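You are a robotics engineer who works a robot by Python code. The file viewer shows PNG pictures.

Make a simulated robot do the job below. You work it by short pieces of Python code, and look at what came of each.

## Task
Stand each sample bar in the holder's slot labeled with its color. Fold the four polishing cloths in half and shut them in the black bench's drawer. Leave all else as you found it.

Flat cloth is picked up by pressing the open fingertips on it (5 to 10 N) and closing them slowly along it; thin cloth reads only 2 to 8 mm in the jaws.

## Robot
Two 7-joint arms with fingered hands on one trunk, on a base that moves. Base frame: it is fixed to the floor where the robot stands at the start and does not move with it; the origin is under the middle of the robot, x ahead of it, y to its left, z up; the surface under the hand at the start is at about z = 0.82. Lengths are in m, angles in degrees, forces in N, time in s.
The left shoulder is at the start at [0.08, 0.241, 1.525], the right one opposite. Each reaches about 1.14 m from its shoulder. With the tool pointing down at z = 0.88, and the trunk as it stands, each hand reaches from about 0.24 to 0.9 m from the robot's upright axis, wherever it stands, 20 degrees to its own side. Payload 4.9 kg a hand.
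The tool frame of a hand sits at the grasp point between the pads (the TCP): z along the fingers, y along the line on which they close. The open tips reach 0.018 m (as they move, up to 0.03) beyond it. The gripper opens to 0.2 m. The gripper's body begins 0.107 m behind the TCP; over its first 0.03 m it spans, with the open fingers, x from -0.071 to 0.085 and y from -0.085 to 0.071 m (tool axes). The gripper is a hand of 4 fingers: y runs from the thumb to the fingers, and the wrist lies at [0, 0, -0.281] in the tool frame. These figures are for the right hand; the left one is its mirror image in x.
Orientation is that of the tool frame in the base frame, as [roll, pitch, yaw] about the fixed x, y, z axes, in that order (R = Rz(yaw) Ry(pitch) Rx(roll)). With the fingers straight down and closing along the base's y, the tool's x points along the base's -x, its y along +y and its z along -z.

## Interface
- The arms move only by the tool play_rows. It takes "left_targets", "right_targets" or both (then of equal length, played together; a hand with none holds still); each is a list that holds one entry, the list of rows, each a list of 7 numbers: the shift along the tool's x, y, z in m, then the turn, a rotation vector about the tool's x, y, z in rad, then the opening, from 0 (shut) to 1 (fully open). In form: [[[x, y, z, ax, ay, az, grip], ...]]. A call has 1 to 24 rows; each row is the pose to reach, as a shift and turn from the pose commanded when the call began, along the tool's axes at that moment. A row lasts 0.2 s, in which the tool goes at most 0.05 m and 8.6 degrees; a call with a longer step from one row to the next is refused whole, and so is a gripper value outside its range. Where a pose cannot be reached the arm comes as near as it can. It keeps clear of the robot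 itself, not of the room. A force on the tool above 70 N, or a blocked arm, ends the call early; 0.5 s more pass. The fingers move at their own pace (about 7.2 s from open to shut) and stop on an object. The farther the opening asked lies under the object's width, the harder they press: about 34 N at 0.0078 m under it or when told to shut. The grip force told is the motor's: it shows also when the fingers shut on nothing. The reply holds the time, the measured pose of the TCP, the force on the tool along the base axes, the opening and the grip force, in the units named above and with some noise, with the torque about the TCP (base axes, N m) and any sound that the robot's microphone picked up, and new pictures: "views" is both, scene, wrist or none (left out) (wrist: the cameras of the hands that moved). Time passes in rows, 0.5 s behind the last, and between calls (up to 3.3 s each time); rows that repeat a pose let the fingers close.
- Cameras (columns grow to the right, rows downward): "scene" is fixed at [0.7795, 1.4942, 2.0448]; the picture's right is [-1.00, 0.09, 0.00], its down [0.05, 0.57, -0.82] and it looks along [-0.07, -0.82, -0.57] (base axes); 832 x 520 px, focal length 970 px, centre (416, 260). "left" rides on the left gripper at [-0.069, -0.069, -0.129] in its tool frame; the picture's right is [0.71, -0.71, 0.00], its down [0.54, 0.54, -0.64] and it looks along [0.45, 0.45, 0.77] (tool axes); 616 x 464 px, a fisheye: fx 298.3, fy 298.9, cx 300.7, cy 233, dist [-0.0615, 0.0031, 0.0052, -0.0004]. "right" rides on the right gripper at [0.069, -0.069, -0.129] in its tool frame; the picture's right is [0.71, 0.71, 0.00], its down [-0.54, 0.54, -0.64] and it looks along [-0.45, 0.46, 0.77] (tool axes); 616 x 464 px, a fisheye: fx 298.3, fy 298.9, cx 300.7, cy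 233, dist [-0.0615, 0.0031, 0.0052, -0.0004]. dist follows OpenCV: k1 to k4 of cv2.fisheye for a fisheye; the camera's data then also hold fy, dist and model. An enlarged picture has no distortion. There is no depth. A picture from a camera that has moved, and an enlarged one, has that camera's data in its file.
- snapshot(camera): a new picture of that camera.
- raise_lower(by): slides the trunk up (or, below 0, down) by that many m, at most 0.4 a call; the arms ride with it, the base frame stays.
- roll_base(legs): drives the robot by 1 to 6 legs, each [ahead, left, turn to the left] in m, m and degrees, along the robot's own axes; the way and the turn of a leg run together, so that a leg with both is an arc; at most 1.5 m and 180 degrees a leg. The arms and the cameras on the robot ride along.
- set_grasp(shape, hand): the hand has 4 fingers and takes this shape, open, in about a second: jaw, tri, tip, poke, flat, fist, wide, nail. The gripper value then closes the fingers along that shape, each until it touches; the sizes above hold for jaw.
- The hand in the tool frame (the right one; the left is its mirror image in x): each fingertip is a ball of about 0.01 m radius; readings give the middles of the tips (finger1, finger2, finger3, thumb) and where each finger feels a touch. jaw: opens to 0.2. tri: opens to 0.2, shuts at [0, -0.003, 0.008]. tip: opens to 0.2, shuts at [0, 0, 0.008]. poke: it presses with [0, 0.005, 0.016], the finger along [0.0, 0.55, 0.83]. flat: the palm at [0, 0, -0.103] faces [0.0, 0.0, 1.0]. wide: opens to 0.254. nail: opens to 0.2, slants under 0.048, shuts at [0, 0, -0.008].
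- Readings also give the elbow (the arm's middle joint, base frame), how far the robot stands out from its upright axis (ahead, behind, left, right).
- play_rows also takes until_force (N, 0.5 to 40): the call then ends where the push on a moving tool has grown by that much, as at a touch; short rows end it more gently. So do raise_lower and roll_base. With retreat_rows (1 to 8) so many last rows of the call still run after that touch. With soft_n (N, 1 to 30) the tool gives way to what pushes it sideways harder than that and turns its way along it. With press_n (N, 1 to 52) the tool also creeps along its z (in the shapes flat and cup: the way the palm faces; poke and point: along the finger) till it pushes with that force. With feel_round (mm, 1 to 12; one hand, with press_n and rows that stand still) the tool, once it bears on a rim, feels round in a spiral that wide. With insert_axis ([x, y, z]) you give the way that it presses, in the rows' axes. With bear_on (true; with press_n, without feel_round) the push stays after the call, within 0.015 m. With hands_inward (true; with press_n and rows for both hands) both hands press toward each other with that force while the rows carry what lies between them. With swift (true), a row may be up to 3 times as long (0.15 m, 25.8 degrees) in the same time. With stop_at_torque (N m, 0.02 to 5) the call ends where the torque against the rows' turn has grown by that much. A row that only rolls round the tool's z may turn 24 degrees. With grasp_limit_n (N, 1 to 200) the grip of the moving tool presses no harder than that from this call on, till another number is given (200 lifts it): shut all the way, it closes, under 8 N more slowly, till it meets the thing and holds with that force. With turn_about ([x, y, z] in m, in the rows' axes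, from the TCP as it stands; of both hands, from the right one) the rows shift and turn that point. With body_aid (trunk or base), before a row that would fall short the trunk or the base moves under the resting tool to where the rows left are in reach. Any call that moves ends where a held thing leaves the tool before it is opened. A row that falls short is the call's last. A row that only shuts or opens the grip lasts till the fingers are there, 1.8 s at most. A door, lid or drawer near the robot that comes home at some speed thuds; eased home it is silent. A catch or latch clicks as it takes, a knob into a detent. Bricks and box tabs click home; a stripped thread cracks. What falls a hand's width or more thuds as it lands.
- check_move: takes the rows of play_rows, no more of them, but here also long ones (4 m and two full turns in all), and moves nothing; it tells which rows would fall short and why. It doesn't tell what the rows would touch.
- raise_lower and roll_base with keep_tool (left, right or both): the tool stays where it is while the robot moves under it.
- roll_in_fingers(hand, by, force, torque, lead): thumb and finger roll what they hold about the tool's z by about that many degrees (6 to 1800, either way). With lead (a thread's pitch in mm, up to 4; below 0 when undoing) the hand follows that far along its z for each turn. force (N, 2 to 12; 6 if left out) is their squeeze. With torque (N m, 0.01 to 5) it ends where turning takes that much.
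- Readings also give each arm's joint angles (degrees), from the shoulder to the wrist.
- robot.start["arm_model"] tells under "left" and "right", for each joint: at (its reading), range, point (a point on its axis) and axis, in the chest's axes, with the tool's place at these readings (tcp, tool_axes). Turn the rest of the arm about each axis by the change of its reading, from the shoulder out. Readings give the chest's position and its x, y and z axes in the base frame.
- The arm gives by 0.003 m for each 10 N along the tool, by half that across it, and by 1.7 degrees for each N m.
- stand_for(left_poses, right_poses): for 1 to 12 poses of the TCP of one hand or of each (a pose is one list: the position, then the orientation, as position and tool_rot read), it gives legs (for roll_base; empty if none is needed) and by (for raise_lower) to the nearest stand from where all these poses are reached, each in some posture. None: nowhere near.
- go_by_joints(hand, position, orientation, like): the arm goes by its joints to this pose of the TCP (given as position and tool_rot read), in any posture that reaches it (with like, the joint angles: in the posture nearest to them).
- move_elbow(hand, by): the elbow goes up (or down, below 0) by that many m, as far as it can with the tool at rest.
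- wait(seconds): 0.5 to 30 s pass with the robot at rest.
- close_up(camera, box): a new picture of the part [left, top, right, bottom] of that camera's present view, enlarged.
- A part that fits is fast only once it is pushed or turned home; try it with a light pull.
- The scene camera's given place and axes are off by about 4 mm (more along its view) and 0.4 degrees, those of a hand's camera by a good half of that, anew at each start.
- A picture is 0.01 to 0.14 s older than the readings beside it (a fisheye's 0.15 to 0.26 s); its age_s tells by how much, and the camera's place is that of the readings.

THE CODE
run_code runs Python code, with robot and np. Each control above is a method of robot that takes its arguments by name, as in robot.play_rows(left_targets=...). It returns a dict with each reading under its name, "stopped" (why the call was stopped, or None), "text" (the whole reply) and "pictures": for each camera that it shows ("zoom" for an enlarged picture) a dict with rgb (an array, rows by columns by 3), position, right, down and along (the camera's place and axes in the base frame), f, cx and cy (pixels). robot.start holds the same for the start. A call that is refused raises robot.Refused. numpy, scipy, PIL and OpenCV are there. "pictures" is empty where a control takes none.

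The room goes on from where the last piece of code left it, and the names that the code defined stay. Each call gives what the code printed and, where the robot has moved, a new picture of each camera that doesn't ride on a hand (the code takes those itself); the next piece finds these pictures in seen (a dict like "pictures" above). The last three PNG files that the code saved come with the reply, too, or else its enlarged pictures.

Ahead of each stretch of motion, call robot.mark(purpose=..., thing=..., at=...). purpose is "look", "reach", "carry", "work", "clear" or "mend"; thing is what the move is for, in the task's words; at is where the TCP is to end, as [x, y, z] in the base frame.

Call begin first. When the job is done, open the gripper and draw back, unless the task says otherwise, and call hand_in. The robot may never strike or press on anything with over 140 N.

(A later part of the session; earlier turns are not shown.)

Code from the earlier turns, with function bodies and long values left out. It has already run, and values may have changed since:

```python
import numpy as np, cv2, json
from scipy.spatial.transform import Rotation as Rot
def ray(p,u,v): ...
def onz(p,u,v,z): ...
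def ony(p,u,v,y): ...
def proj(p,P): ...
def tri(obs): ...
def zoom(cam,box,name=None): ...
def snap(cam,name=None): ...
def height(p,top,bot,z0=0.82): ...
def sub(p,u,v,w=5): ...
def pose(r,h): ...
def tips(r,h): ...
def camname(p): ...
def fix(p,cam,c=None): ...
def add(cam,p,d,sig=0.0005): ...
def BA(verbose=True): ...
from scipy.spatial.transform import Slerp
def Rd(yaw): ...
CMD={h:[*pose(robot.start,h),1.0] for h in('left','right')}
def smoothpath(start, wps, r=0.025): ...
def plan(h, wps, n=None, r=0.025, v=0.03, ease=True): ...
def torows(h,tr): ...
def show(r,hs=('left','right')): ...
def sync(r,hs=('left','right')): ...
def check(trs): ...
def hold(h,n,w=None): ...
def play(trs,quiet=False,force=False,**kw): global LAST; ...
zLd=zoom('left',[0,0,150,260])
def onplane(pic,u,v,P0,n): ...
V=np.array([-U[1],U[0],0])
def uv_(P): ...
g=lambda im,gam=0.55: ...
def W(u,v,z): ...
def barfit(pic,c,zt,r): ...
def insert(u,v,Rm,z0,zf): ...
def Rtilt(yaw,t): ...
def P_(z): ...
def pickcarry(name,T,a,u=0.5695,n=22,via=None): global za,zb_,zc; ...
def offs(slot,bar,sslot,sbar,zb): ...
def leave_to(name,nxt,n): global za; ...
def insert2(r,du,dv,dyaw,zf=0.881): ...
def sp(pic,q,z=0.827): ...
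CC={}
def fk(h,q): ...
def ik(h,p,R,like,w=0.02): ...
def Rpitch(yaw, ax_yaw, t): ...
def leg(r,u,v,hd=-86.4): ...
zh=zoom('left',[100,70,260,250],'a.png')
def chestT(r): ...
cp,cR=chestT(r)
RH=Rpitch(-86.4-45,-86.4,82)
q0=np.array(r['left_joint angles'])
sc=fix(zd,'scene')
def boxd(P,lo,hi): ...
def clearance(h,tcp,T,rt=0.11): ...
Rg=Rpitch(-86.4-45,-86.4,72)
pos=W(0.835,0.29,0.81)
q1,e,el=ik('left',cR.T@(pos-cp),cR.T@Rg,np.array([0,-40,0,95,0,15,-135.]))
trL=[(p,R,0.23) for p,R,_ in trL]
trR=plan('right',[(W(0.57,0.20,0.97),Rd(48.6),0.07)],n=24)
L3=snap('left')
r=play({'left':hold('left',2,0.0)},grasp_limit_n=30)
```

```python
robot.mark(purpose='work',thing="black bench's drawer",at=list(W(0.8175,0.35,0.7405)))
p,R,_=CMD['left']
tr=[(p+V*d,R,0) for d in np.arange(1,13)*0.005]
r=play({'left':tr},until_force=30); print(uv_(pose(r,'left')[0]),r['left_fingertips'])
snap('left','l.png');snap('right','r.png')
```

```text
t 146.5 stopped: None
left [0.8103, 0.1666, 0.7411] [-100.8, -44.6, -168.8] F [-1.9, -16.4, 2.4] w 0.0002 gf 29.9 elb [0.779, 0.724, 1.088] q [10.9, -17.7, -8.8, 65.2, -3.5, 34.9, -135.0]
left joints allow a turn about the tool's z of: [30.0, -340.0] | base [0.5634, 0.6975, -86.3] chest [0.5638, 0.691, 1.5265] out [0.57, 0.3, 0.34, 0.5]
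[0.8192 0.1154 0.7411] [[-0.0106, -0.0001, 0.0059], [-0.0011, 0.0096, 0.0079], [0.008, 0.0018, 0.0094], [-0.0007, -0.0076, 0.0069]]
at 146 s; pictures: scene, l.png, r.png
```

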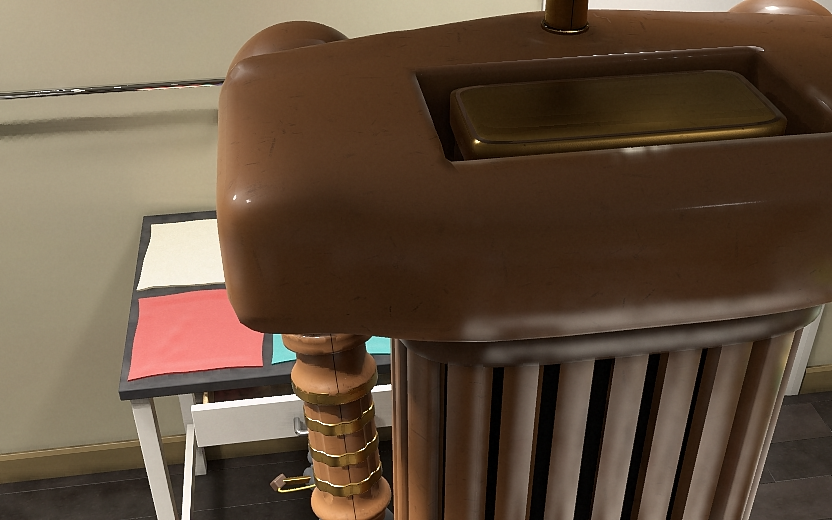

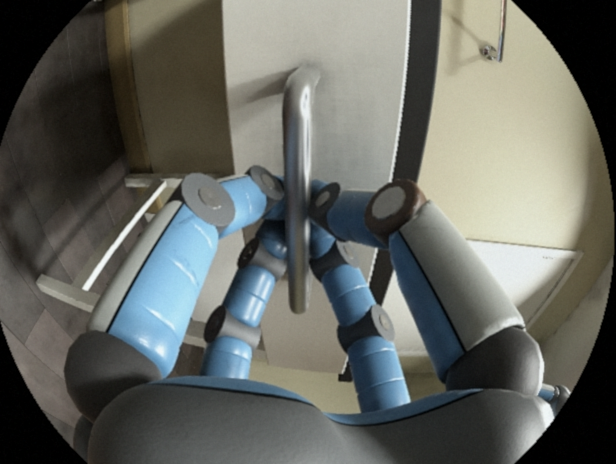

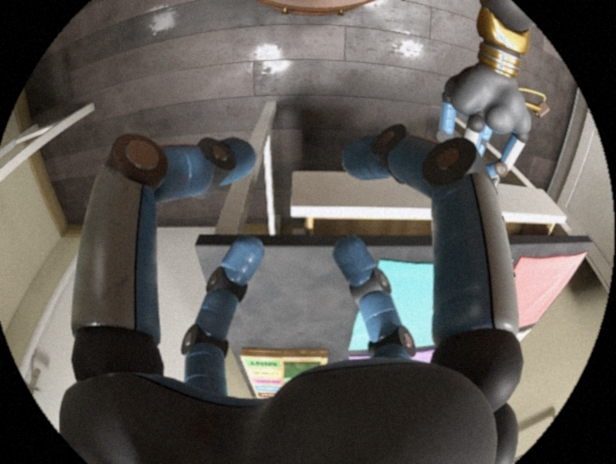

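```python
p,R,_=CMD['left']
tr=[(p+V*d,R,0) for d in np.arange(1,25)*0.01]
r=play({'left':tr},until_force=14); print(uv_(pose(r,'left')[0]),r['left_fingertips'])
R4=snap('right','r.png');L4=snap('left','l.png')
```

```text
t 156.6 stopped: None
left [0.7957, 0.4061, 0.741] [-100.8, -44.7, -168.7] F [3.6, -14.8, 2.4] w 0.0002 gf 30.1 elb [0.765, 0.871, 1.149] q [6.3, -38.2, -3.0, 70.5, -4.6, 50.1, -134.2]
left joints allow a turn about the tool's z of: [10.0, -340.0] | base [0.5634, 0.6975, -86.3] chest [0.5642, 0.6929, 1.5265] out [0.53, 0.3, 0.34, 0.5]
[0.8196 0.3553 0.741 ] [[-0.0106, -0.0001, 0.0059], [-0.0014, 0.0101, 0.0082], [0.008, 0.0018, 0.0094], [-0.0007, -0.0076, 0.0069]]
at 157 s; pictures: scene, r.png, l.png
```

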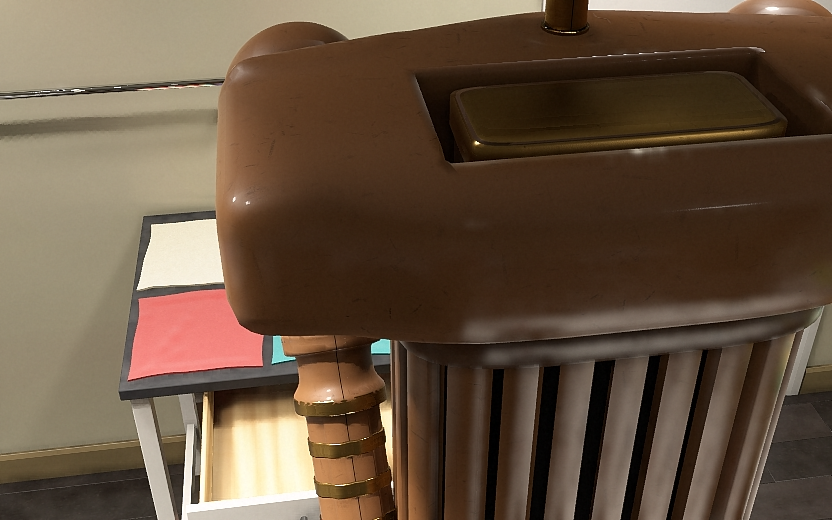

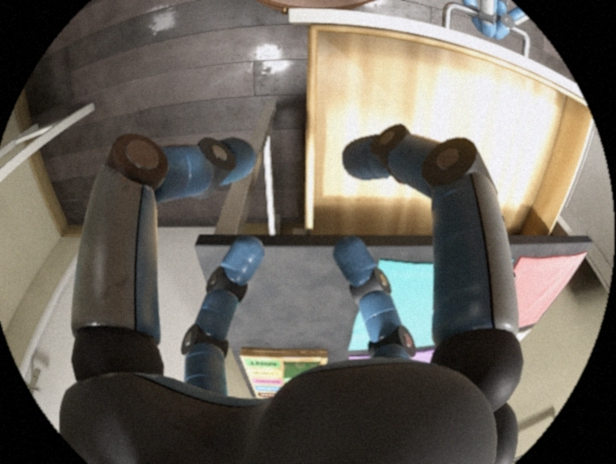

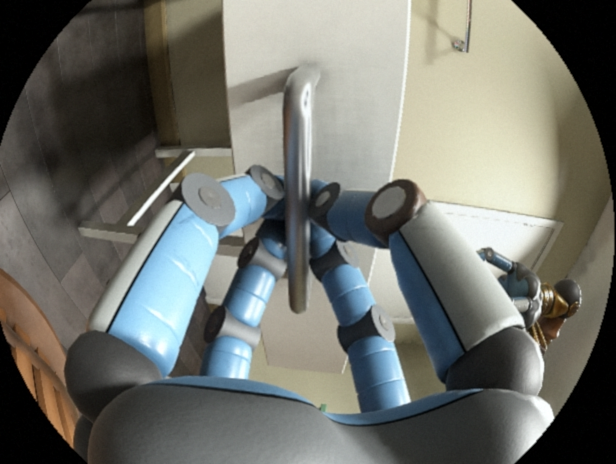

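```python
zi1=zoom('scene',[170,375,330,520],'a.png'); zi2=zoom('right',[280,0,430,250],'b.png'); zi3=zoom('right',[480,40,610,250],'c.png')
```

```text
at 157 s; pictures: a.png, b.png, c.png
```

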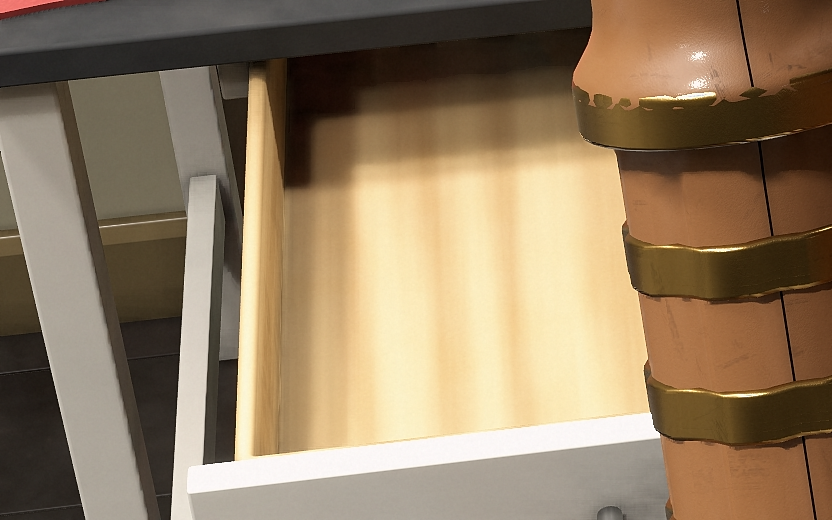

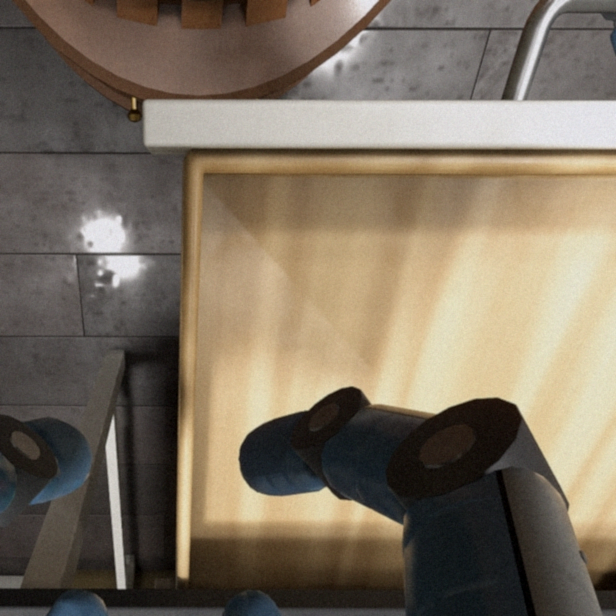

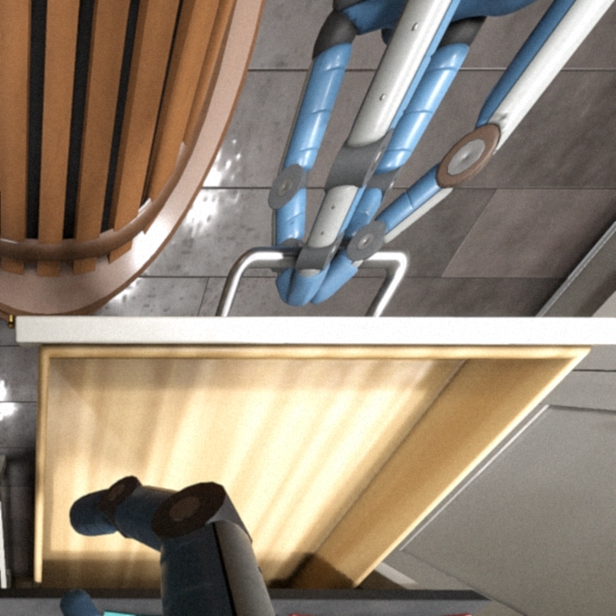

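```python
h2=fix(zi2,'right');h3=fix(zi3,'right');s1=fix(zi1,'scene')
for z in (0.79,0.78,0.77,0.76):
    print(z,'panel',uv_(onz(h2,143,100,z)),uv_(onz(h2,143,148,z)),'inner -u',uv_(onz(h2,204,174,z)),'inner +u',uv_(onz(h3,560,360,z)),'scene wall',uv_(onz(s1,252,455,z)),uv_(onz(s1,266,62,z)))
for z in (0.72,0.71,0.70): print(z,'floor',uv_(onz(h3,462,368,z)),uv_(onz(h3,300,570,z)),uv_(onz(s1,279,450,z)))
print('scene panel',uv_(onz(s1,188,492,0.792)),uv_(onz(s1,188,466,0.792)))
print('edge',uv_(onz(h2,300,608,0.8225)))
```

```text
0.79 panel [0.5587 0.3209 0.79  ] [0.5582 0.3048 0.79  ] inner -u [0.5872 0.2954 0.79  ] inner +u [1.0281 0.2942 0.79  ] scene wall [1.0472 0.3052 0.79  ] [1.0457 0.0378 0.79  ]
0.78 panel [0.5582 0.3217 0.78  ] [0.5577 0.305  0.78  ] inner -u [0.5877 0.2954 0.78  ] inner +u [1.0428 0.2942 0.78  ] scene wall [1.0486 0.2961 0.78  ] [1.047  0.0266 0.78  ]
0.77 panel [0.5578 0.3225 0.77  ] [0.5573 0.3053 0.77  ] inner -u [0.5882 0.2954 0.77  ] inner +u [1.0576 0.2941 0.77  ] scene wall [1.05   0.2871 0.77  ] [1.0484 0.0154 0.77  ]
0.76 panel [0.5574 0.3233 0.76  ] [0.5568 0.3056 0.76  ] inner -u [0.5887 0.2954 0.76  ] inner +u [1.0723 0.2941 0.76  ] scene wall [1.0514 0.2781 0.76  ] [1.0498 0.0043 0.76  ]
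0.72 floor [1.035  0.2871 0.72  ] [1.0326 0.0166 0.72  ] [1.0441 0.2408 0.72  ]
0.71 floor [1.0472 0.2869 0.71  ] [1.0448 0.0092 0.71  ] [1.0454 0.2318 0.71  ]
0.7 floor [1.0594 0.2867 0.7   ] [1.0569 0.0018 0.7   ] [1.0467 0.2227 0.7   ]
scene panel [1.0752 0.3245 0.792 ] [1.0757 0.3091 0.792 ]
edge [0.6707 0.0424 0.8225]
at 157 s; pictures: none, as the robot has not moved
```

```python
robot.mark(purpose='clear',thing="black bench's drawer",at=list(W(0.8196,0.40,0.75)))
p,R,_=CMD['left']; p=p-V*0.005
r=play({'left':[(p,R,0.23)]*2}); print(r['left_fingertips'])
RL=Rd(-131.4); RR=Rd(48.6)
def mid(Ra,Rb,t): return Slerp([0,1],Rot.from_matrix([Ra,Rb]))(t).as_matrix()
trL=plan('left',[(W(0.82,0.405,0.747),RH,None),(W(0.81,0.395,0.88),mid(RH,RL,0.25),None),(W(0.75,0.22,0.93),mid(RH,RL,0.7),0.065),(W(0.69,0.062,0.92),RL,0.065)],n=24,r=[0.02,0.06,0.08])
trR=plan('right',[(W(0.525,0.062,0.92),RR,0.065)],n=24)
check({'left':trL,'right':trR})
```

```text
t 157.5 stopped: None
left [0.7935, 0.4079, 0.7415] [-101.0, -44.5, -168.5] F [-1.3, -2.7, 3.1] w 0.0422 gf 0.0 elb [0.764, 0.873, 1.15] q [6.5, -38.4, -3.1, 70.7, -4.7, 49.8, -134.3]
left joints allow a turn about the tool's z of: [10.0, -340.0] | base [0.5633, 0.6978, -86.3] chest [0.5631, 0.6947, 1.5265] out [0.53, 0.3, 0.34, 0.5]
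[[-0.0339, -0.0011, 0.009], [-0.0007, 0.0306, 0.0077], [0.0288, -0.0001, 0.0074], [0.0, -0.0297, 0.0081]]
every row is in reach
left fingertips at the last pose, as now bent (base frame): [[0.708, 0.13, 0.913], [0.663, 0.125, 0.913], [0.667, 0.083, 0.914], [0.708, 0.085, 0.913]]
right fingertips at the last pose, as now bent (base frame): [[0.549, 0.129, 0.912], [0.553, 0.065, 0.912], [0.49, 0.062, 0.912], [0.485, 0.125, 0.912]]
at 157 s; pictures: scene
```

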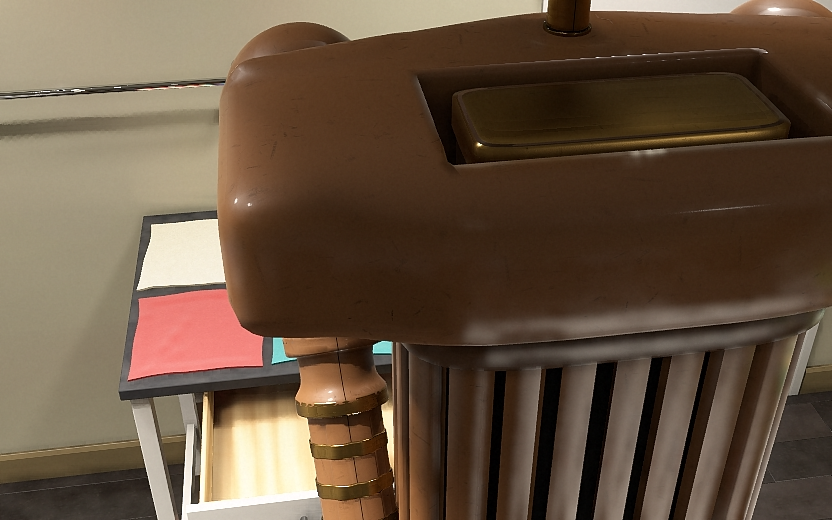

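```python
robot.mark(purpose='reach',thing='teal polishing cloth',at=list(W(0.873,-0.108,0.845)))
r=play({'left':trL,'right':trR})
L5=snap('left','l.png');R5=snap('right','r.png')
print(uv_(pose(r,'left')[0]),uv_(pose(r,'right')[0]))
```

```text
t 162.7 stopped: None
left [0.6852, 0.105, 0.9213] [179.9, 0.2, -131.2] F [0.5, 1.8, 1.1] w 0.0656 gf 0.0 elb [0.815, 0.489, 1.101] q [7.1, 13.6, -28.5, 98.3, 6.8, -110.2, -111.6]
right [0.5192, 0.0945, 0.92] [-179.8, 0.1, 48.5] F [0.4, 2.1, -1.0] w 0.0655 gf 0.0 elb [0.168, 0.318, 1.218] q [40.2, 46.8, -94.8, 97.9, 46.3, -92.0, 13.9]
left joints allow a turn about the tool's z of: [110.0, -290.0] | right joints allow a turn about the tool's z of: [190.0, -200.0] | base [0.5634, 0.6975, -86.3] chest [0.5631, 0.6898, 1.5265] out [0.67, 0.3, 0.33, 0.5]
[0.6904 0.0618 0.9213] [0.5241 0.0617 0.92  ]
at 163 s; pictures: scene, l.png, r.png
```

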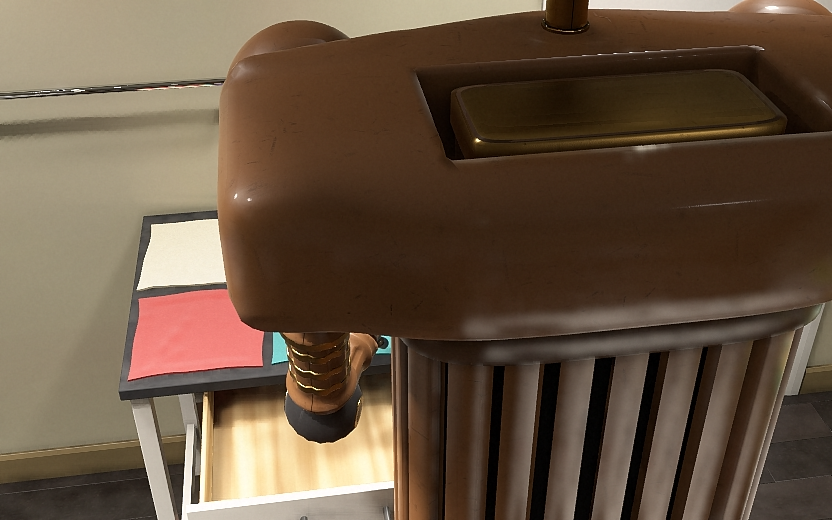

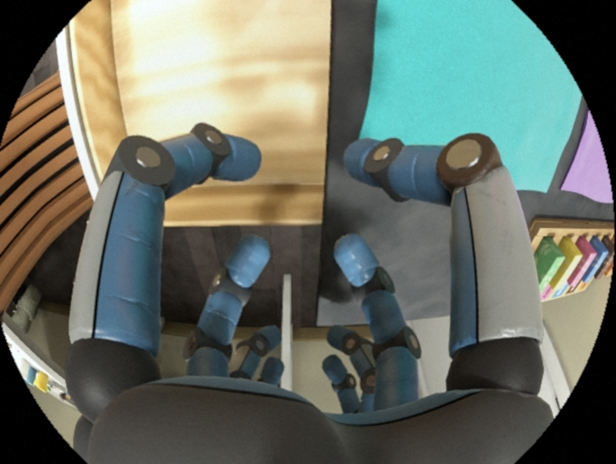

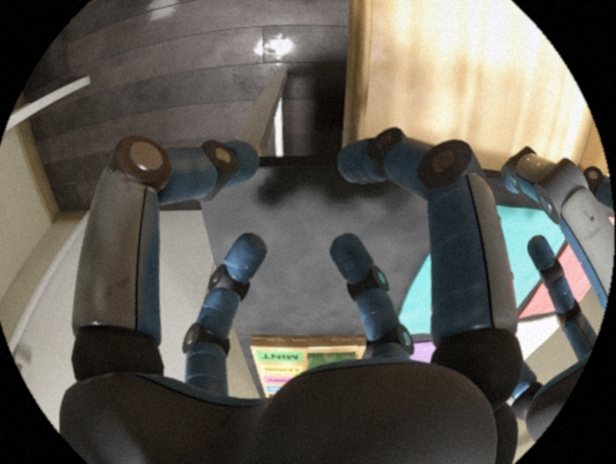

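```python
lg=leg(r,0.792,0.50);print(lg)
r=robot.roll_base(legs=[lg]); sync(r); show(r)
print(uv_(np.array([*r['robot x, y, heading'][:2],0])),uv_(pose(r,'left')[0]),uv_(pose(r,'right')[0]))
L6=snap('left','l.png');R6=snap('right','r.png')
```

```text
[0.16090966532322215, 0.18577502801172147, -0.10000000000000853]
t 165.1 stopped: None
left [0.8794, -0.0461, 0.9215] [179.9, -0.1, -131.2] F [0.0, -0.7, 0.6] w 0.0656 gf 0.0 elb [1.009, 0.339, 1.1] q [7.2, 13.5, -28.4, 98.5, 6.8, -110.0, -111.7]
right [0.7128, -0.0557, 0.9198] [-179.8, 0.1, 48.4] F [0.0, 1.8, -1.0] w 0.0655 gf 0.0 elb [0.361, 0.168, 1.2181] q [40.2, 46.7, -94.8, 97.9, 46.3, -92.0, 13.9]
 | base [0.7585, 0.5463, -86.6] chest [0.7578, 0.5394, 1.5265] out [0.67, 0.3, 0.33, 0.5]
[0.7913 0.4976 0.    ] [ 0.8748 -0.1012  0.9215] [ 0.7079 -0.1003  0.9198]
at 165 s; pictures: scene, l.png, r.png
```

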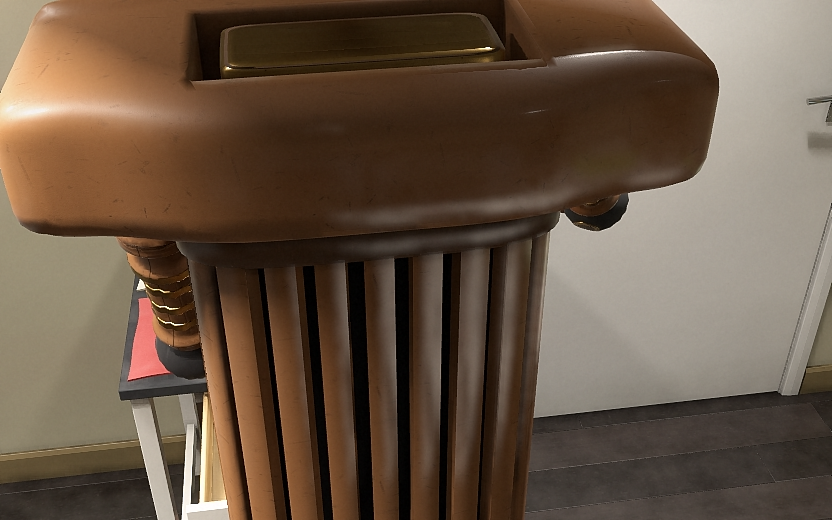

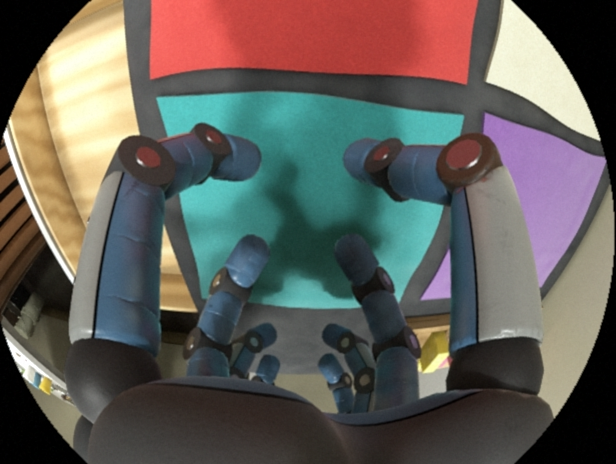

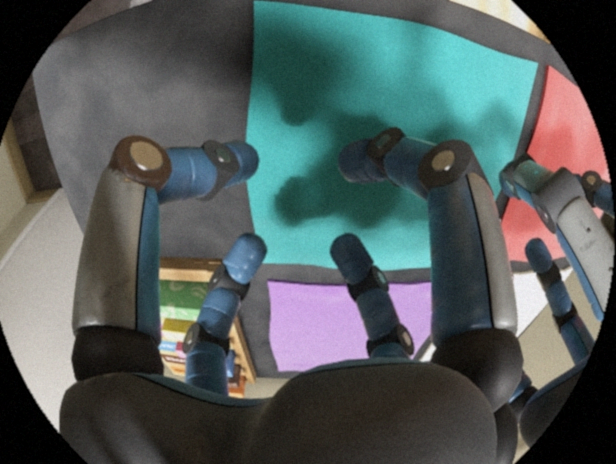

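```python
print('L',[uv_(onz(L6,*q,0.827)).round(3) for q in [(158,96),(463,115),(485,112),(150,79),(468,84)]])
print('R',[uv_(onz(fix(R6,'right'),*q,0.827)).round(3) for q in [(254,1),(539,62),(268,281)]])
print(CC['teal'].round(3))
def both(wps,sp=0.08,**kw):
    # wps: (u,v,z,width[,halfspacing]) of the pair's middle
    o={}
    for h,sg,Rm in(('left',1,RL),('right',-1,RR)):
        o[h]=plan(h,[(W(w[0]+sg*(w[4] if len(w)>4 else sp),w[1],w[2]),Rm,w[3]) for w in wps],**kw)
    return o
check(both([(0.793,-0.108,0.845,None),(0.793,-0.108,0.99,None),(0.8175,0.085,0.90,None),(0.8175,0.09,0.84,None),(0.8175,0.20,0.74,None)],n=24,r=0.01))
```

```text
L [array([0.93 , 0.017, 0.827]), array([ 0.917, -0.239,  0.827]), array([ 0.924, -0.263,  0.827]), array([0.947, 0.022, 0.827]), array([ 0.946, -0.239,  0.827])]
R [array([0.676, 0.022, 0.827]), array([0.927, 0.015, 0.827]), array([ 0.671, -0.262,  0.827])]
[[ 0.911 -0.236  0.827]
 [ 0.663 -0.228  0.827]
 [ 0.675  0.018  0.827]
 [ 0.922  0.013  0.827]]
every row is in reach
left fingertips at the last pose, as now bent (base frame): [[0.912, 0.288, 0.732], [0.852, 0.284, 0.732], [0.856, 0.225, 0.732], [0.915, 0.228, 0.732]]
right fingertips at the last pose, as now bent (base frame): [[0.752, 0.277, 0.732], [0.755, 0.218, 0.732], [0.696, 0.214, 0.732], [0.692, 0.274, 0.732]]
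at 165 s; pictures: scene
```

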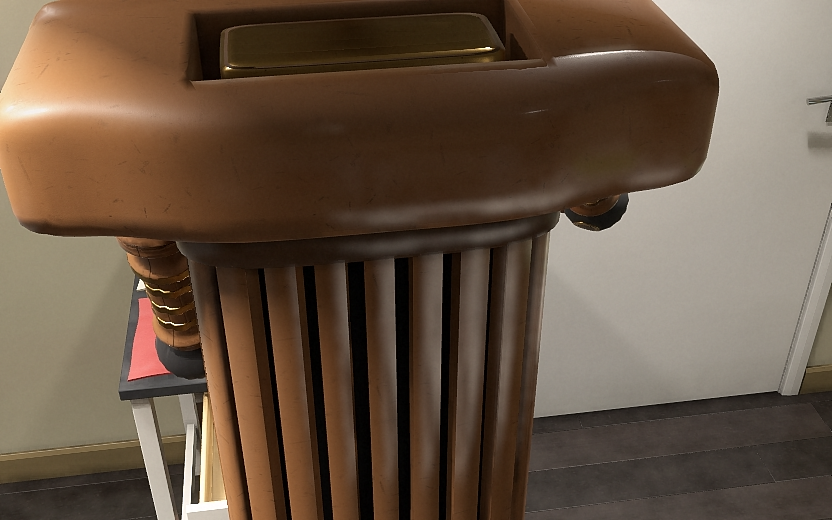

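```python
tr={'left':plan('left',[(W(0.875,-0.110,0.849),RL,None)],n=7),'right':plan('right',[(W(0.713,-0.107,0.849),RR,None)],n=7)}
r=play(tr)
robot.mark(purpose='work',thing='teal polishing cloth',at=list(W(0.875,-0.110,0.843)))
r=play({h:hold(h,5) for h in('left','right')},press_n=7,grasp_limit_n=25)
print(r['left_fingertips'],r['right_fingertips'])
snap('left','l.png');snap('right','r.png')
```

```text
t 167.7 stopped: None
left [0.8803, -0.0548, 0.8491] [-180.0, -0.1, -131.2] F [-0.4, -0.3, 2.2] w 0.0656 gf 0.1 elb [1.008, 0.343, 1.099] q [7.1, 13.0, -28.5, 89.0, 6.2, -100.1, -112.7]
right [0.7186, -0.0624, 0.849] [-179.9, 0.1, 48.4] F [-1.2, 2.9, 0.0] w 0.0655 gf 0.0 elb [0.383, 0.175, 1.201] q [37.5, 44.0, -96.3, 88.5, 43.7, -84.6, 11.0]
left joints allow a turn about the tool's z of: [60.0, -290.0] | right joints allow a turn about the tool's z of: [190.0, -200.0] | base [0.7584, 0.5465, -86.6] chest [0.7571, 0.5403, 1.5259] out [0.68, 0.3, 0.33, 0.48]
t 169.2 stopped: None
left [0.881, -0.0546, 0.844] [-180.0, 0.0, -131.3] F [-0.8, 0.0, 1.1] w 0.0656 gf 0.1 elb [1.008, 0.344, 1.098] q [7.1, 13.0, -28.5, 88.2, 6.2, -99.4, -112.8]
right [0.7184, -0.0627, 0.8428] [-179.9, 0.1, 48.4] F [-0.6, 0.6, 6.4] w 0.064 gf 0.0 elb [0.385, 0.176, 1.199] q [37.4, 43.7, -96.4, 87.7, 43.4, -83.9, 10.6]
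left_mean force: [-0.35, 0.1, 1.56] | right_mean force: [-0.69, 0.88, 3.04] | left joints allow a turn about the tool's z of: [60.0, -290.0] | right joints allow a turn about the tool's z of: [190.0, -200.0] | base [0.7584, 0.5465, -86.6] chest [0.7571, 0.5408, 1.526] out [0.68, 0.3, 0.33, 0.48]
[[-0.0424, 0.0, 0.0074], [-0.0002, 0.042, 0.008], [0.0425, -0.0005, 0.0083], [0.0, -0.0416, 0.0074]] [[0.0409, -0.0004, 0.0082], [-0.0005, 0.0422, 0.0081], [-0.0426, 0.0, 0.0077], [0.0, -0.0421, 0.0074]]
at 169 s; pictures: scene, l.png, r.png
```

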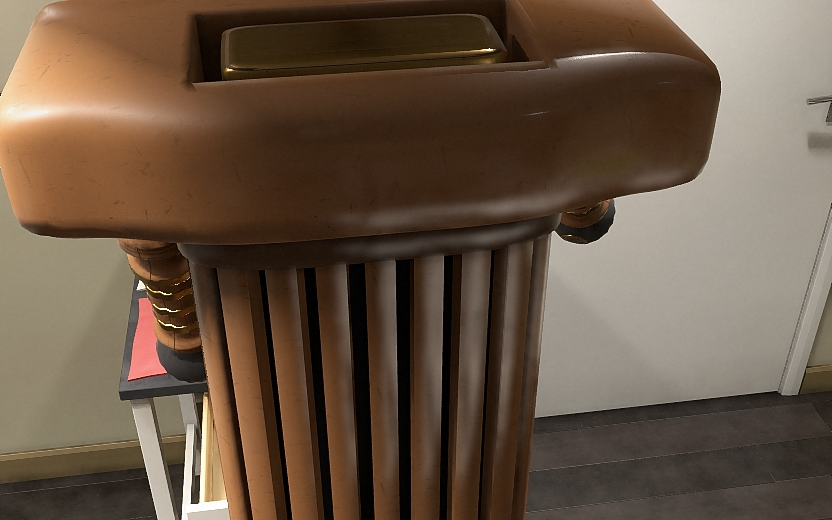

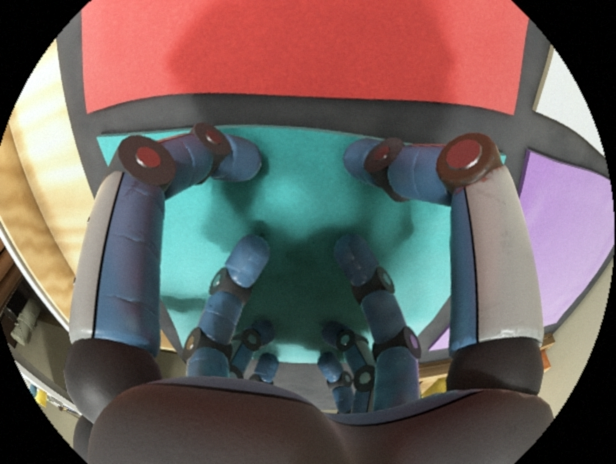

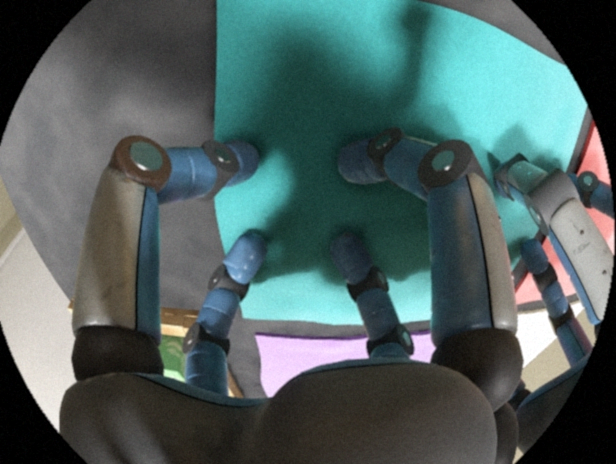

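```python
r=play({h:hold(h,6) for h in('left','right')},press_n=7)
assert r['left_force'][2]>4.5 and r['right_force'][2]>4.5
ws=list(np.linspace(0.061,0.0,16))+[0,0]
r=play({h:[(CMD[h][0],CMD[h][1],w/0.2) for w in ws] for h in('left','right')},press_n=7)
print(r['left_fingertips'],r['right_fingertips'])
snap('left','l.png');snap('right','r.png')
```

```text
t 170.9 stopped: None
left [0.8808, -0.0545, 0.8423] [-180.0, 0.1, -131.3] F [0.3, 0.7, 7.1] w 0.0634 gf 0.2 elb [1.008, 0.343, 1.099] q [7.0, 13.1, -28.5, 87.9, 6.2, -99.2, -112.8]
right [0.7182, -0.0626, 0.8427] [180.0, 0.2, 48.3] F [-1.6, -1.1, 7.5] w 0.0638 gf 0.0 elb [0.385, 0.176, 1.199] q [37.4, 43.6, -96.4, 87.6, 43.2, -83.9, 10.7]
left_mean force: [-0.24, 0.43, 5.25] | right_mean force: [-1.44, -0.88, 6.98] | left joints allow a turn about the tool's z of: [60.0, -290.0] | right joints allow a turn about the tool's z of: [190.0, -200.0] | base [0.7584, 0.5465, -86.6] chest [0.7571, 0.5414, 1.526] out [0.68, 0.3, 0.33, 0.48]
t 172.2 stopped: stopped in row 2 (right hand): the held thing left the tool; the commanded pose is now the measured one
left [0.8803, -0.0546, 0.8403] [-180.0, -0.1, -131.2] F [-0.2, 0.7, 1.9] w 0.0434 gf 12.3 elb [1.008, 0.344, 1.098] q [7.0, 12.9, -28.5, 87.8, 6.2, -98.9, -112.8]
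right [0.7183, -0.0627, 0.8418] [180.0, 0.1, 48.4] F [0.0, 2.0, 3.3] w 0.0554 gf 0.0 elb [0.385, 0.176, 1.199] q [37.4, 43.6, -96.4, 87.5, 43.3, -83.8, 10.6]
left_mean force: [-0.13, -0.05, 2.98] | right_mean force: [-0.95, 1.75, 1.37] | left joints allow a turn about the tool's z of: [60.0, -290.0] | right joints allow a turn about the tool's z of: [190.0, -200.0] | stopped in row 2 (right hand): the held thing left the tool; the commanded pose is now the measured one | base [0.7584, 0.5465, -86.6] chest [0.7573, 0.5407, 1.526] out [0.68, 0.3, 0.33, 0.48]
[[-0.017, 0.0002, 0.0006], [0.0001, 0.0195, 0.0011], [0.0196, 0.0004, 0.0014], [0.0002, -0.0219, 0.0027]] [[0.0349, 0.0002, 0.0077], [-0.0005, 0.0353, 0.0072], [-0.0347, -0.0002, 0.0068], [-0.0005, -0.0355, 0.0073]]
at 173 s; pictures: scene, l.png, r.png
```

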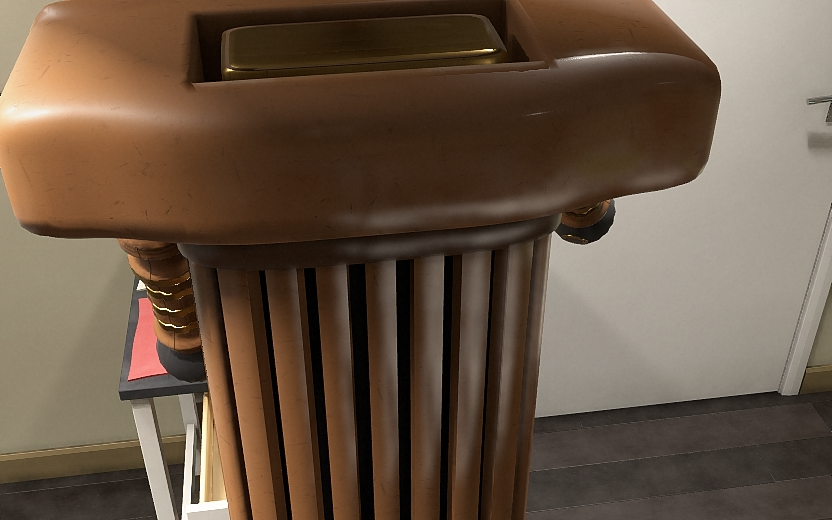

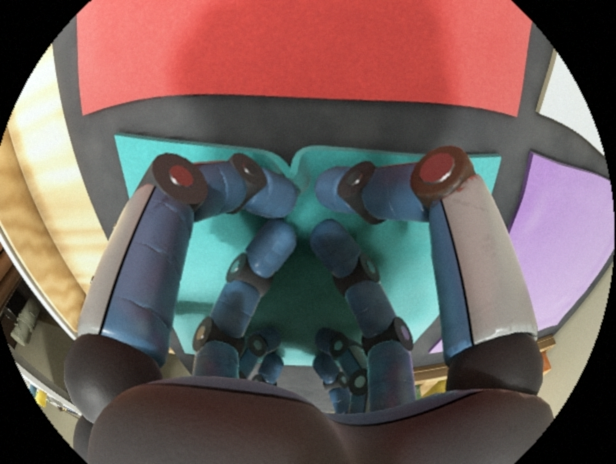

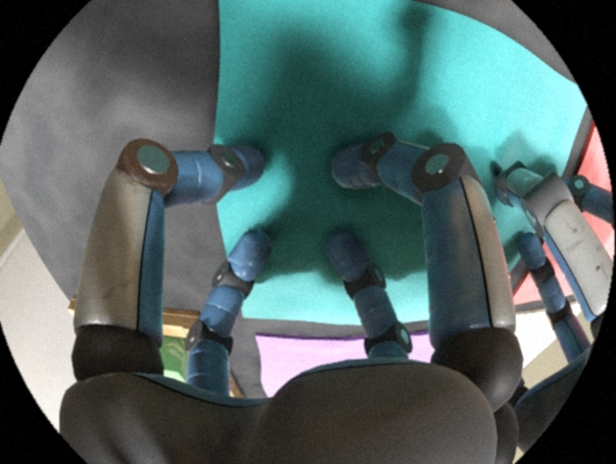

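```python
zoom('left',[220,120,390,290],'a.png'); zoom('right',[200,110,410,320],'b.png'); print(r['text'])
```

```text
clock: 172.2
left_position: [0.8803, -0.0546, 0.8403]
left_tool_rot: [-180.0, -0.1, -131.2]
left_force: [-0.2, 0.7, 1.9]
left_mean force: [-0.13, -0.05, 2.98]
left_ft_torque: [-0.1, -0.03, 0.05]
left_width: 0.0434
left_gripper_force: 12.3
left_shape: jaw
left_fingertips: [[-0.017, 0.0002, 0.0006], [0.0001, 0.0195, 0.0011], [0.0196, 0.0004, 0.0014], [0.0002, -0.0219, 0.0027]]
left_joint angles: [7.0, 12.9, -28.5, 87.8, 6.2, -98.9, -112.8]
left_elbow: [1.008, 0.344, 1.098]
right_position: [0.7183, -0.0627, 0.8418]
right_tool_rot: [180.0, 0.1, 48.4]
right_force: [0.0, 2.0, 3.3]
right_mean force: [-0.95, 1.75, 1.37]
right_ft_torque: [-0.34, 0.02, -0.03]
right_width: 0.0554
right_gripper_force: 0.0
right_shape: tri
right_fingertips: [[0.0349, 0.0002, 0.0077], [-0.0005, 0.0353, 0.0072], [-0.0347, -0.0002, 0.0068], [-0.0005, -0.0355, 0.0073]]
right_joint angles: [37.4, 43.6, -96.4, 87.5, 43.3, -83.8, 10.6]
right_elbow: [0.385, 0.176, 1.199]
left joints allow a turn about the tool's z of: [60.0, -290.0]
right joints allow a turn about the tool's z of: [190.0, -200.0]
trunk travel left (down, up): [-0.544, 0.296]
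robot x, y, heading: [0.7584, 0.5465, -86.6]
stands out: [0.68, 0.3, 0.33, 0.48]
chest position: [0.7573, 0.5407, 1.526]
chest axes: [[0.0592, -0.9982, -0.0037], [0.9982, 0.0592, 0.0003], [-0.0001, -0.0037, 1.0]]
stopped in row 2 (right hand): the held thing left the tool; the commanded pose is now the measured one
at 173 s; pictures: a.png, b.png
```

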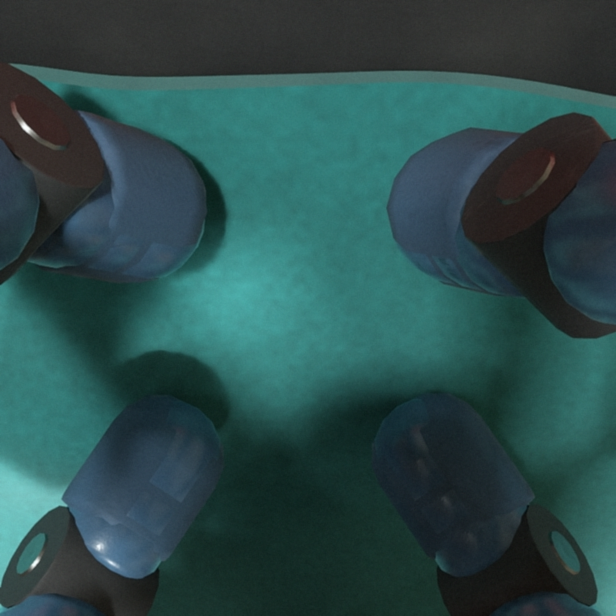

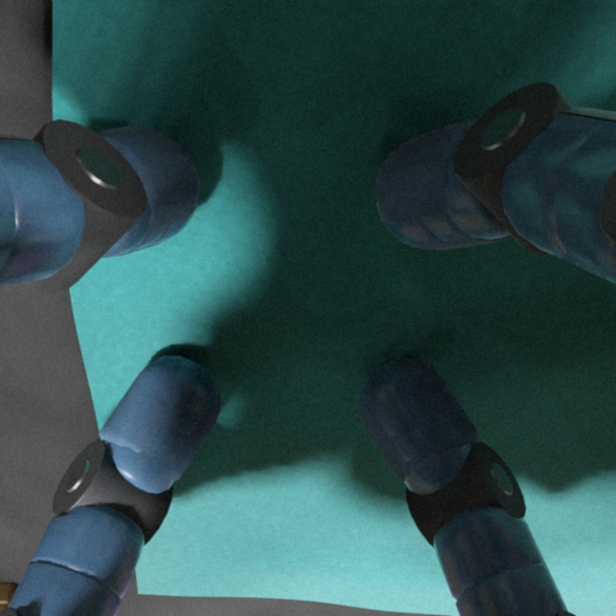

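```python
r=play({h:hold(h,4,0.0565)+hold(h,6,0.0) for h in('left','right')},press_n=7)
print(r['left_fingertips'],r['right_fingertips'])
snap('left','l.png');snap('right','r.png')
```

```text
t 177.8 stopped: None
left [0.8802, -0.0551, 0.8403] [-179.9, -0.2, -131.3] F [-1.4, 0.9, 8.0] w 0.0182 gf 25.1 elb [1.008, 0.343, 1.099] q [7.0, 13.0, -28.5, 87.6, 6.2, -98.7, -112.8]
right [0.718, -0.0623, 0.8388] [180.0, 0.0, 48.4] F [-0.3, 0.6, 7.4] w 0.0194 gf 24.8 elb [0.386, 0.1771, 1.198] q [37.4, 43.4, -96.3, 87.1, 43.2, -83.4, 10.2]
left_mean force: [-1.47, 0.43, 6.66] | right_mean force: [0.61, 1.19, 6.4] | left joints allow a turn about the tool's z of: [60.0, -290.0] | right joints allow a turn about the tool's z of: [190.0, -200.0] | base [0.7584, 0.5465, -86.6] chest [0.757, 0.5419, 1.526] out [0.68, 0.3, 0.33, 0.48]
[[-0.0167, 0.0027, 0.001], [-0.0005, 0.0152, 0.0029], [0.0134, 0.0034, 0.0016], [0.0, -0.0034, 0.005]] [[0.0204, 0.0017, 0.0027], [0.0003, 0.0194, 0.0045], [-0.018, 0.0008, 0.0019], [0.0003, -0.0011, 0.0036]]
at 178 s; pictures: scene, l.png, r.png
```

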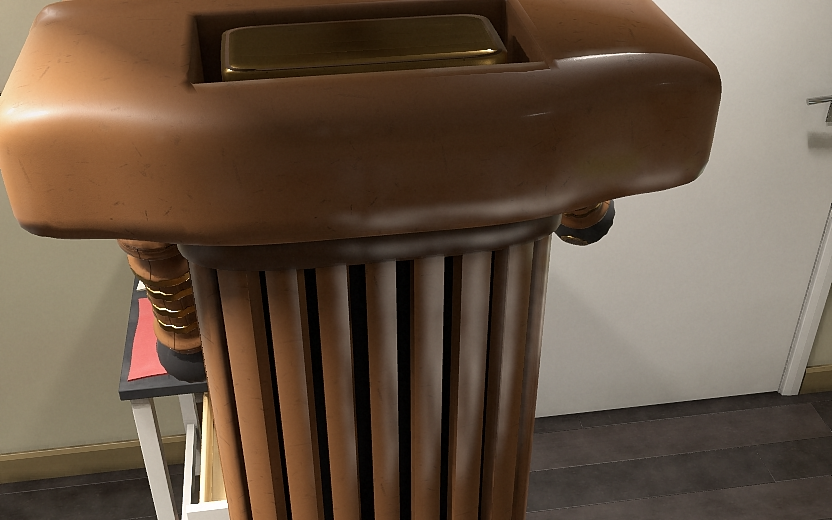

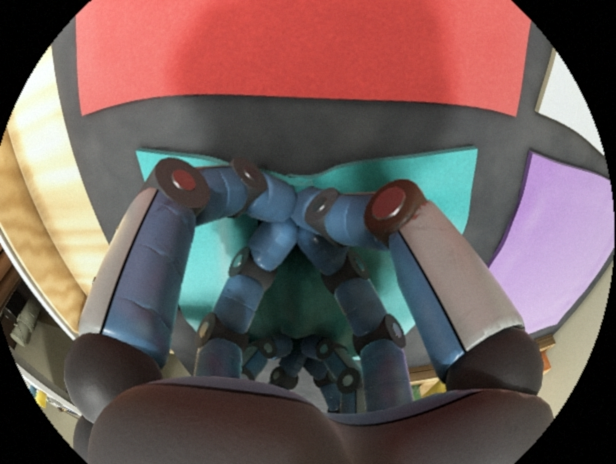

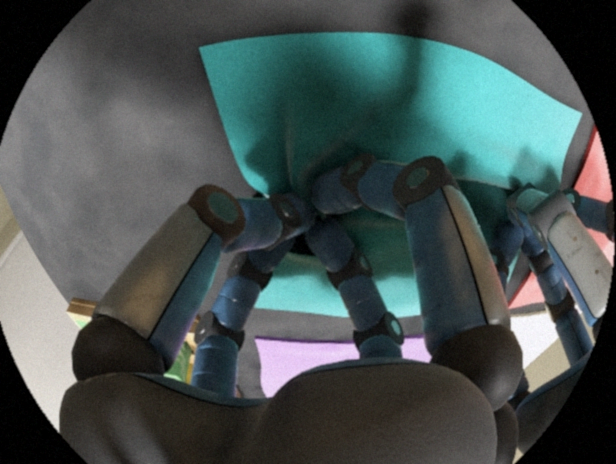

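```python
zoom('left',[220,120,390,290],'a.png')
robot.mark(purpose='work',thing='teal polishing cloth',at=list(W(0.875,-0.11,0.98)))
def lift(dzs,**kw): return play({h:[(CMD[h][0]+np.array([0,0,z]),CMD[h][1],CMD[h][2]) for z in dzs] for h in('left','right')},**kw)
r=lift([0.003,0.008,0.015,0.024,0.034,0.042])
print(r['left_fingertips'],r['right_fingertips'])
snap('left','l.png');snap('right','r.png')
```

```text
t 180.1 stopped: None
left [0.8807, -0.0544, 0.8803] [-180.0, -0.1, -131.3] F [-1.5, 0.9, -0.8] w 0.0156 gf 25.8 elb [1.009, 0.34, 1.1] q [7.1, 13.5, -28.3, 92.7, 6.5, -104.3, -112.5]
right [0.7182, -0.0614, 0.8775] [-179.9, 0.1, 48.4] F [0.3, 1.7, -3.0] w 0.019 gf 25.0 elb [0.377, 0.174, 1.205] q [38.4, 44.6, -95.1, 92.1, 44.2, -88.0, 11.8]
left joints allow a turn about the tool's z of: [60.0, -290.0] | right joints allow a turn about the tool's z of: [190.0, -200.0] | base [0.7584, 0.5465, -86.6] chest [0.7571, 0.5402, 1.5259] out [0.68, 0.3, 0.33, 0.49]
[[-0.0149, 0.0017, 0.0006], [-0.0006, 0.0157, 0.0037], [0.0122, 0.0036, 0.0007], [0.0, -0.0034, 0.005]] [[0.0204, 0.0017, 0.0027], [0.0003, 0.0194, 0.0045], [-0.0173, 0.0009, 0.0019], [0.0003, -0.0011, 0.0036]]
at 180 s; pictures: scene, a.png, l.png, r.png
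```

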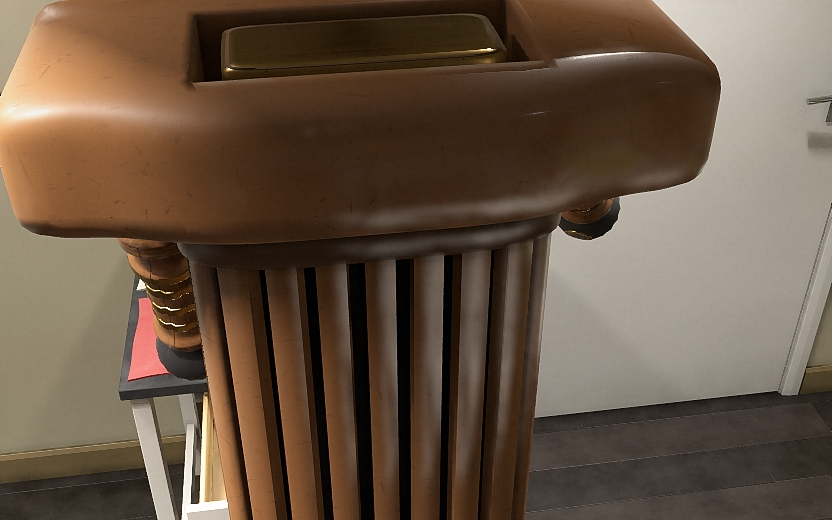

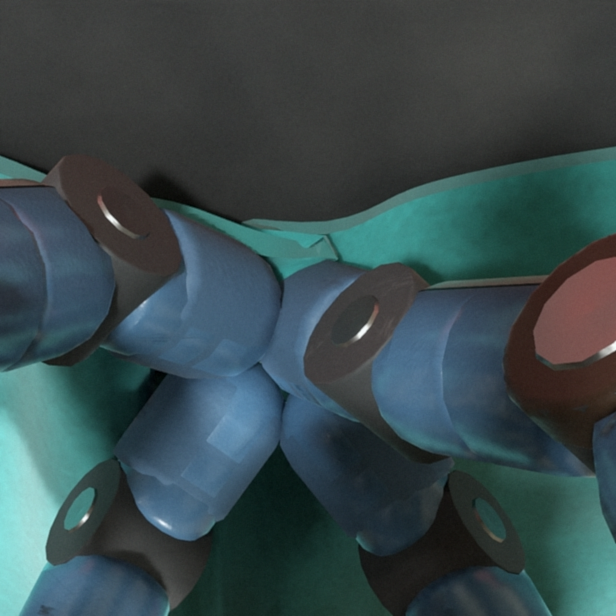

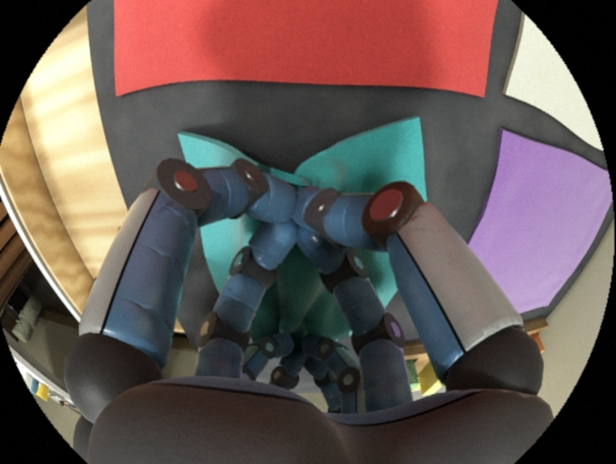

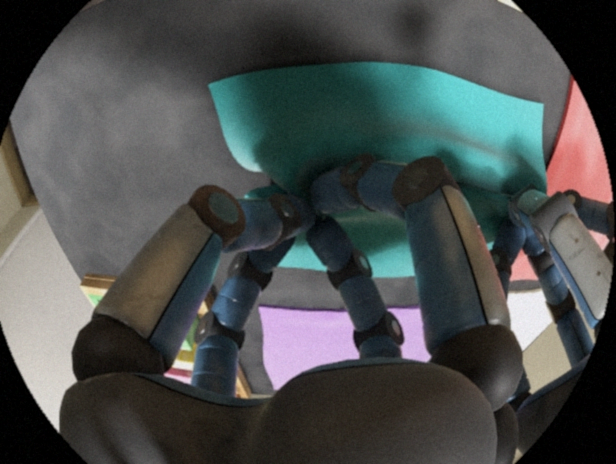

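```python
tr={h:plan(h,[(np.array([*CMD[h][0][:2],0.975]),None,None)],n=9) for h in('left','right')}
r=play(tr)
L7=snap('left','l.png');R7=snap('right','r.png'); zoom('left',[190,90,420,300],'a.png')
```

```text
t 182.6 stopped: None
left [0.8808, -0.0555, 0.9729] [-180.0, -0.1, -131.2] F [-1.5, 1.4, -0.4] w 0.0155 gf 24.9 elb [1.042, 0.305, 1.115] q [18.2, 19.5, -42.8, 101.7, 14.4, -115.2, -105.4]
right [0.7184, -0.0614, 0.9721] [-179.9, 0.1, 48.4] F [-1.0, 0.4, -1.9] w 0.019 gf 25.0 elb [0.362, 0.154, 1.231] q [38.5, 48.7, -90.5, 101.5, 49.0, -97.2, 15.5]
left joints allow a turn about the tool's z of: [110.0, -280.0] | right joints allow a turn about the tool's z of: [190.0, -200.0] | base [0.7584, 0.5465, -86.6] chest [0.7572, 0.54, 1.5259] out [0.68, 0.3, 0.34, 0.5]
at 184 s; pictures: scene, l.png, r.png, a.png
```

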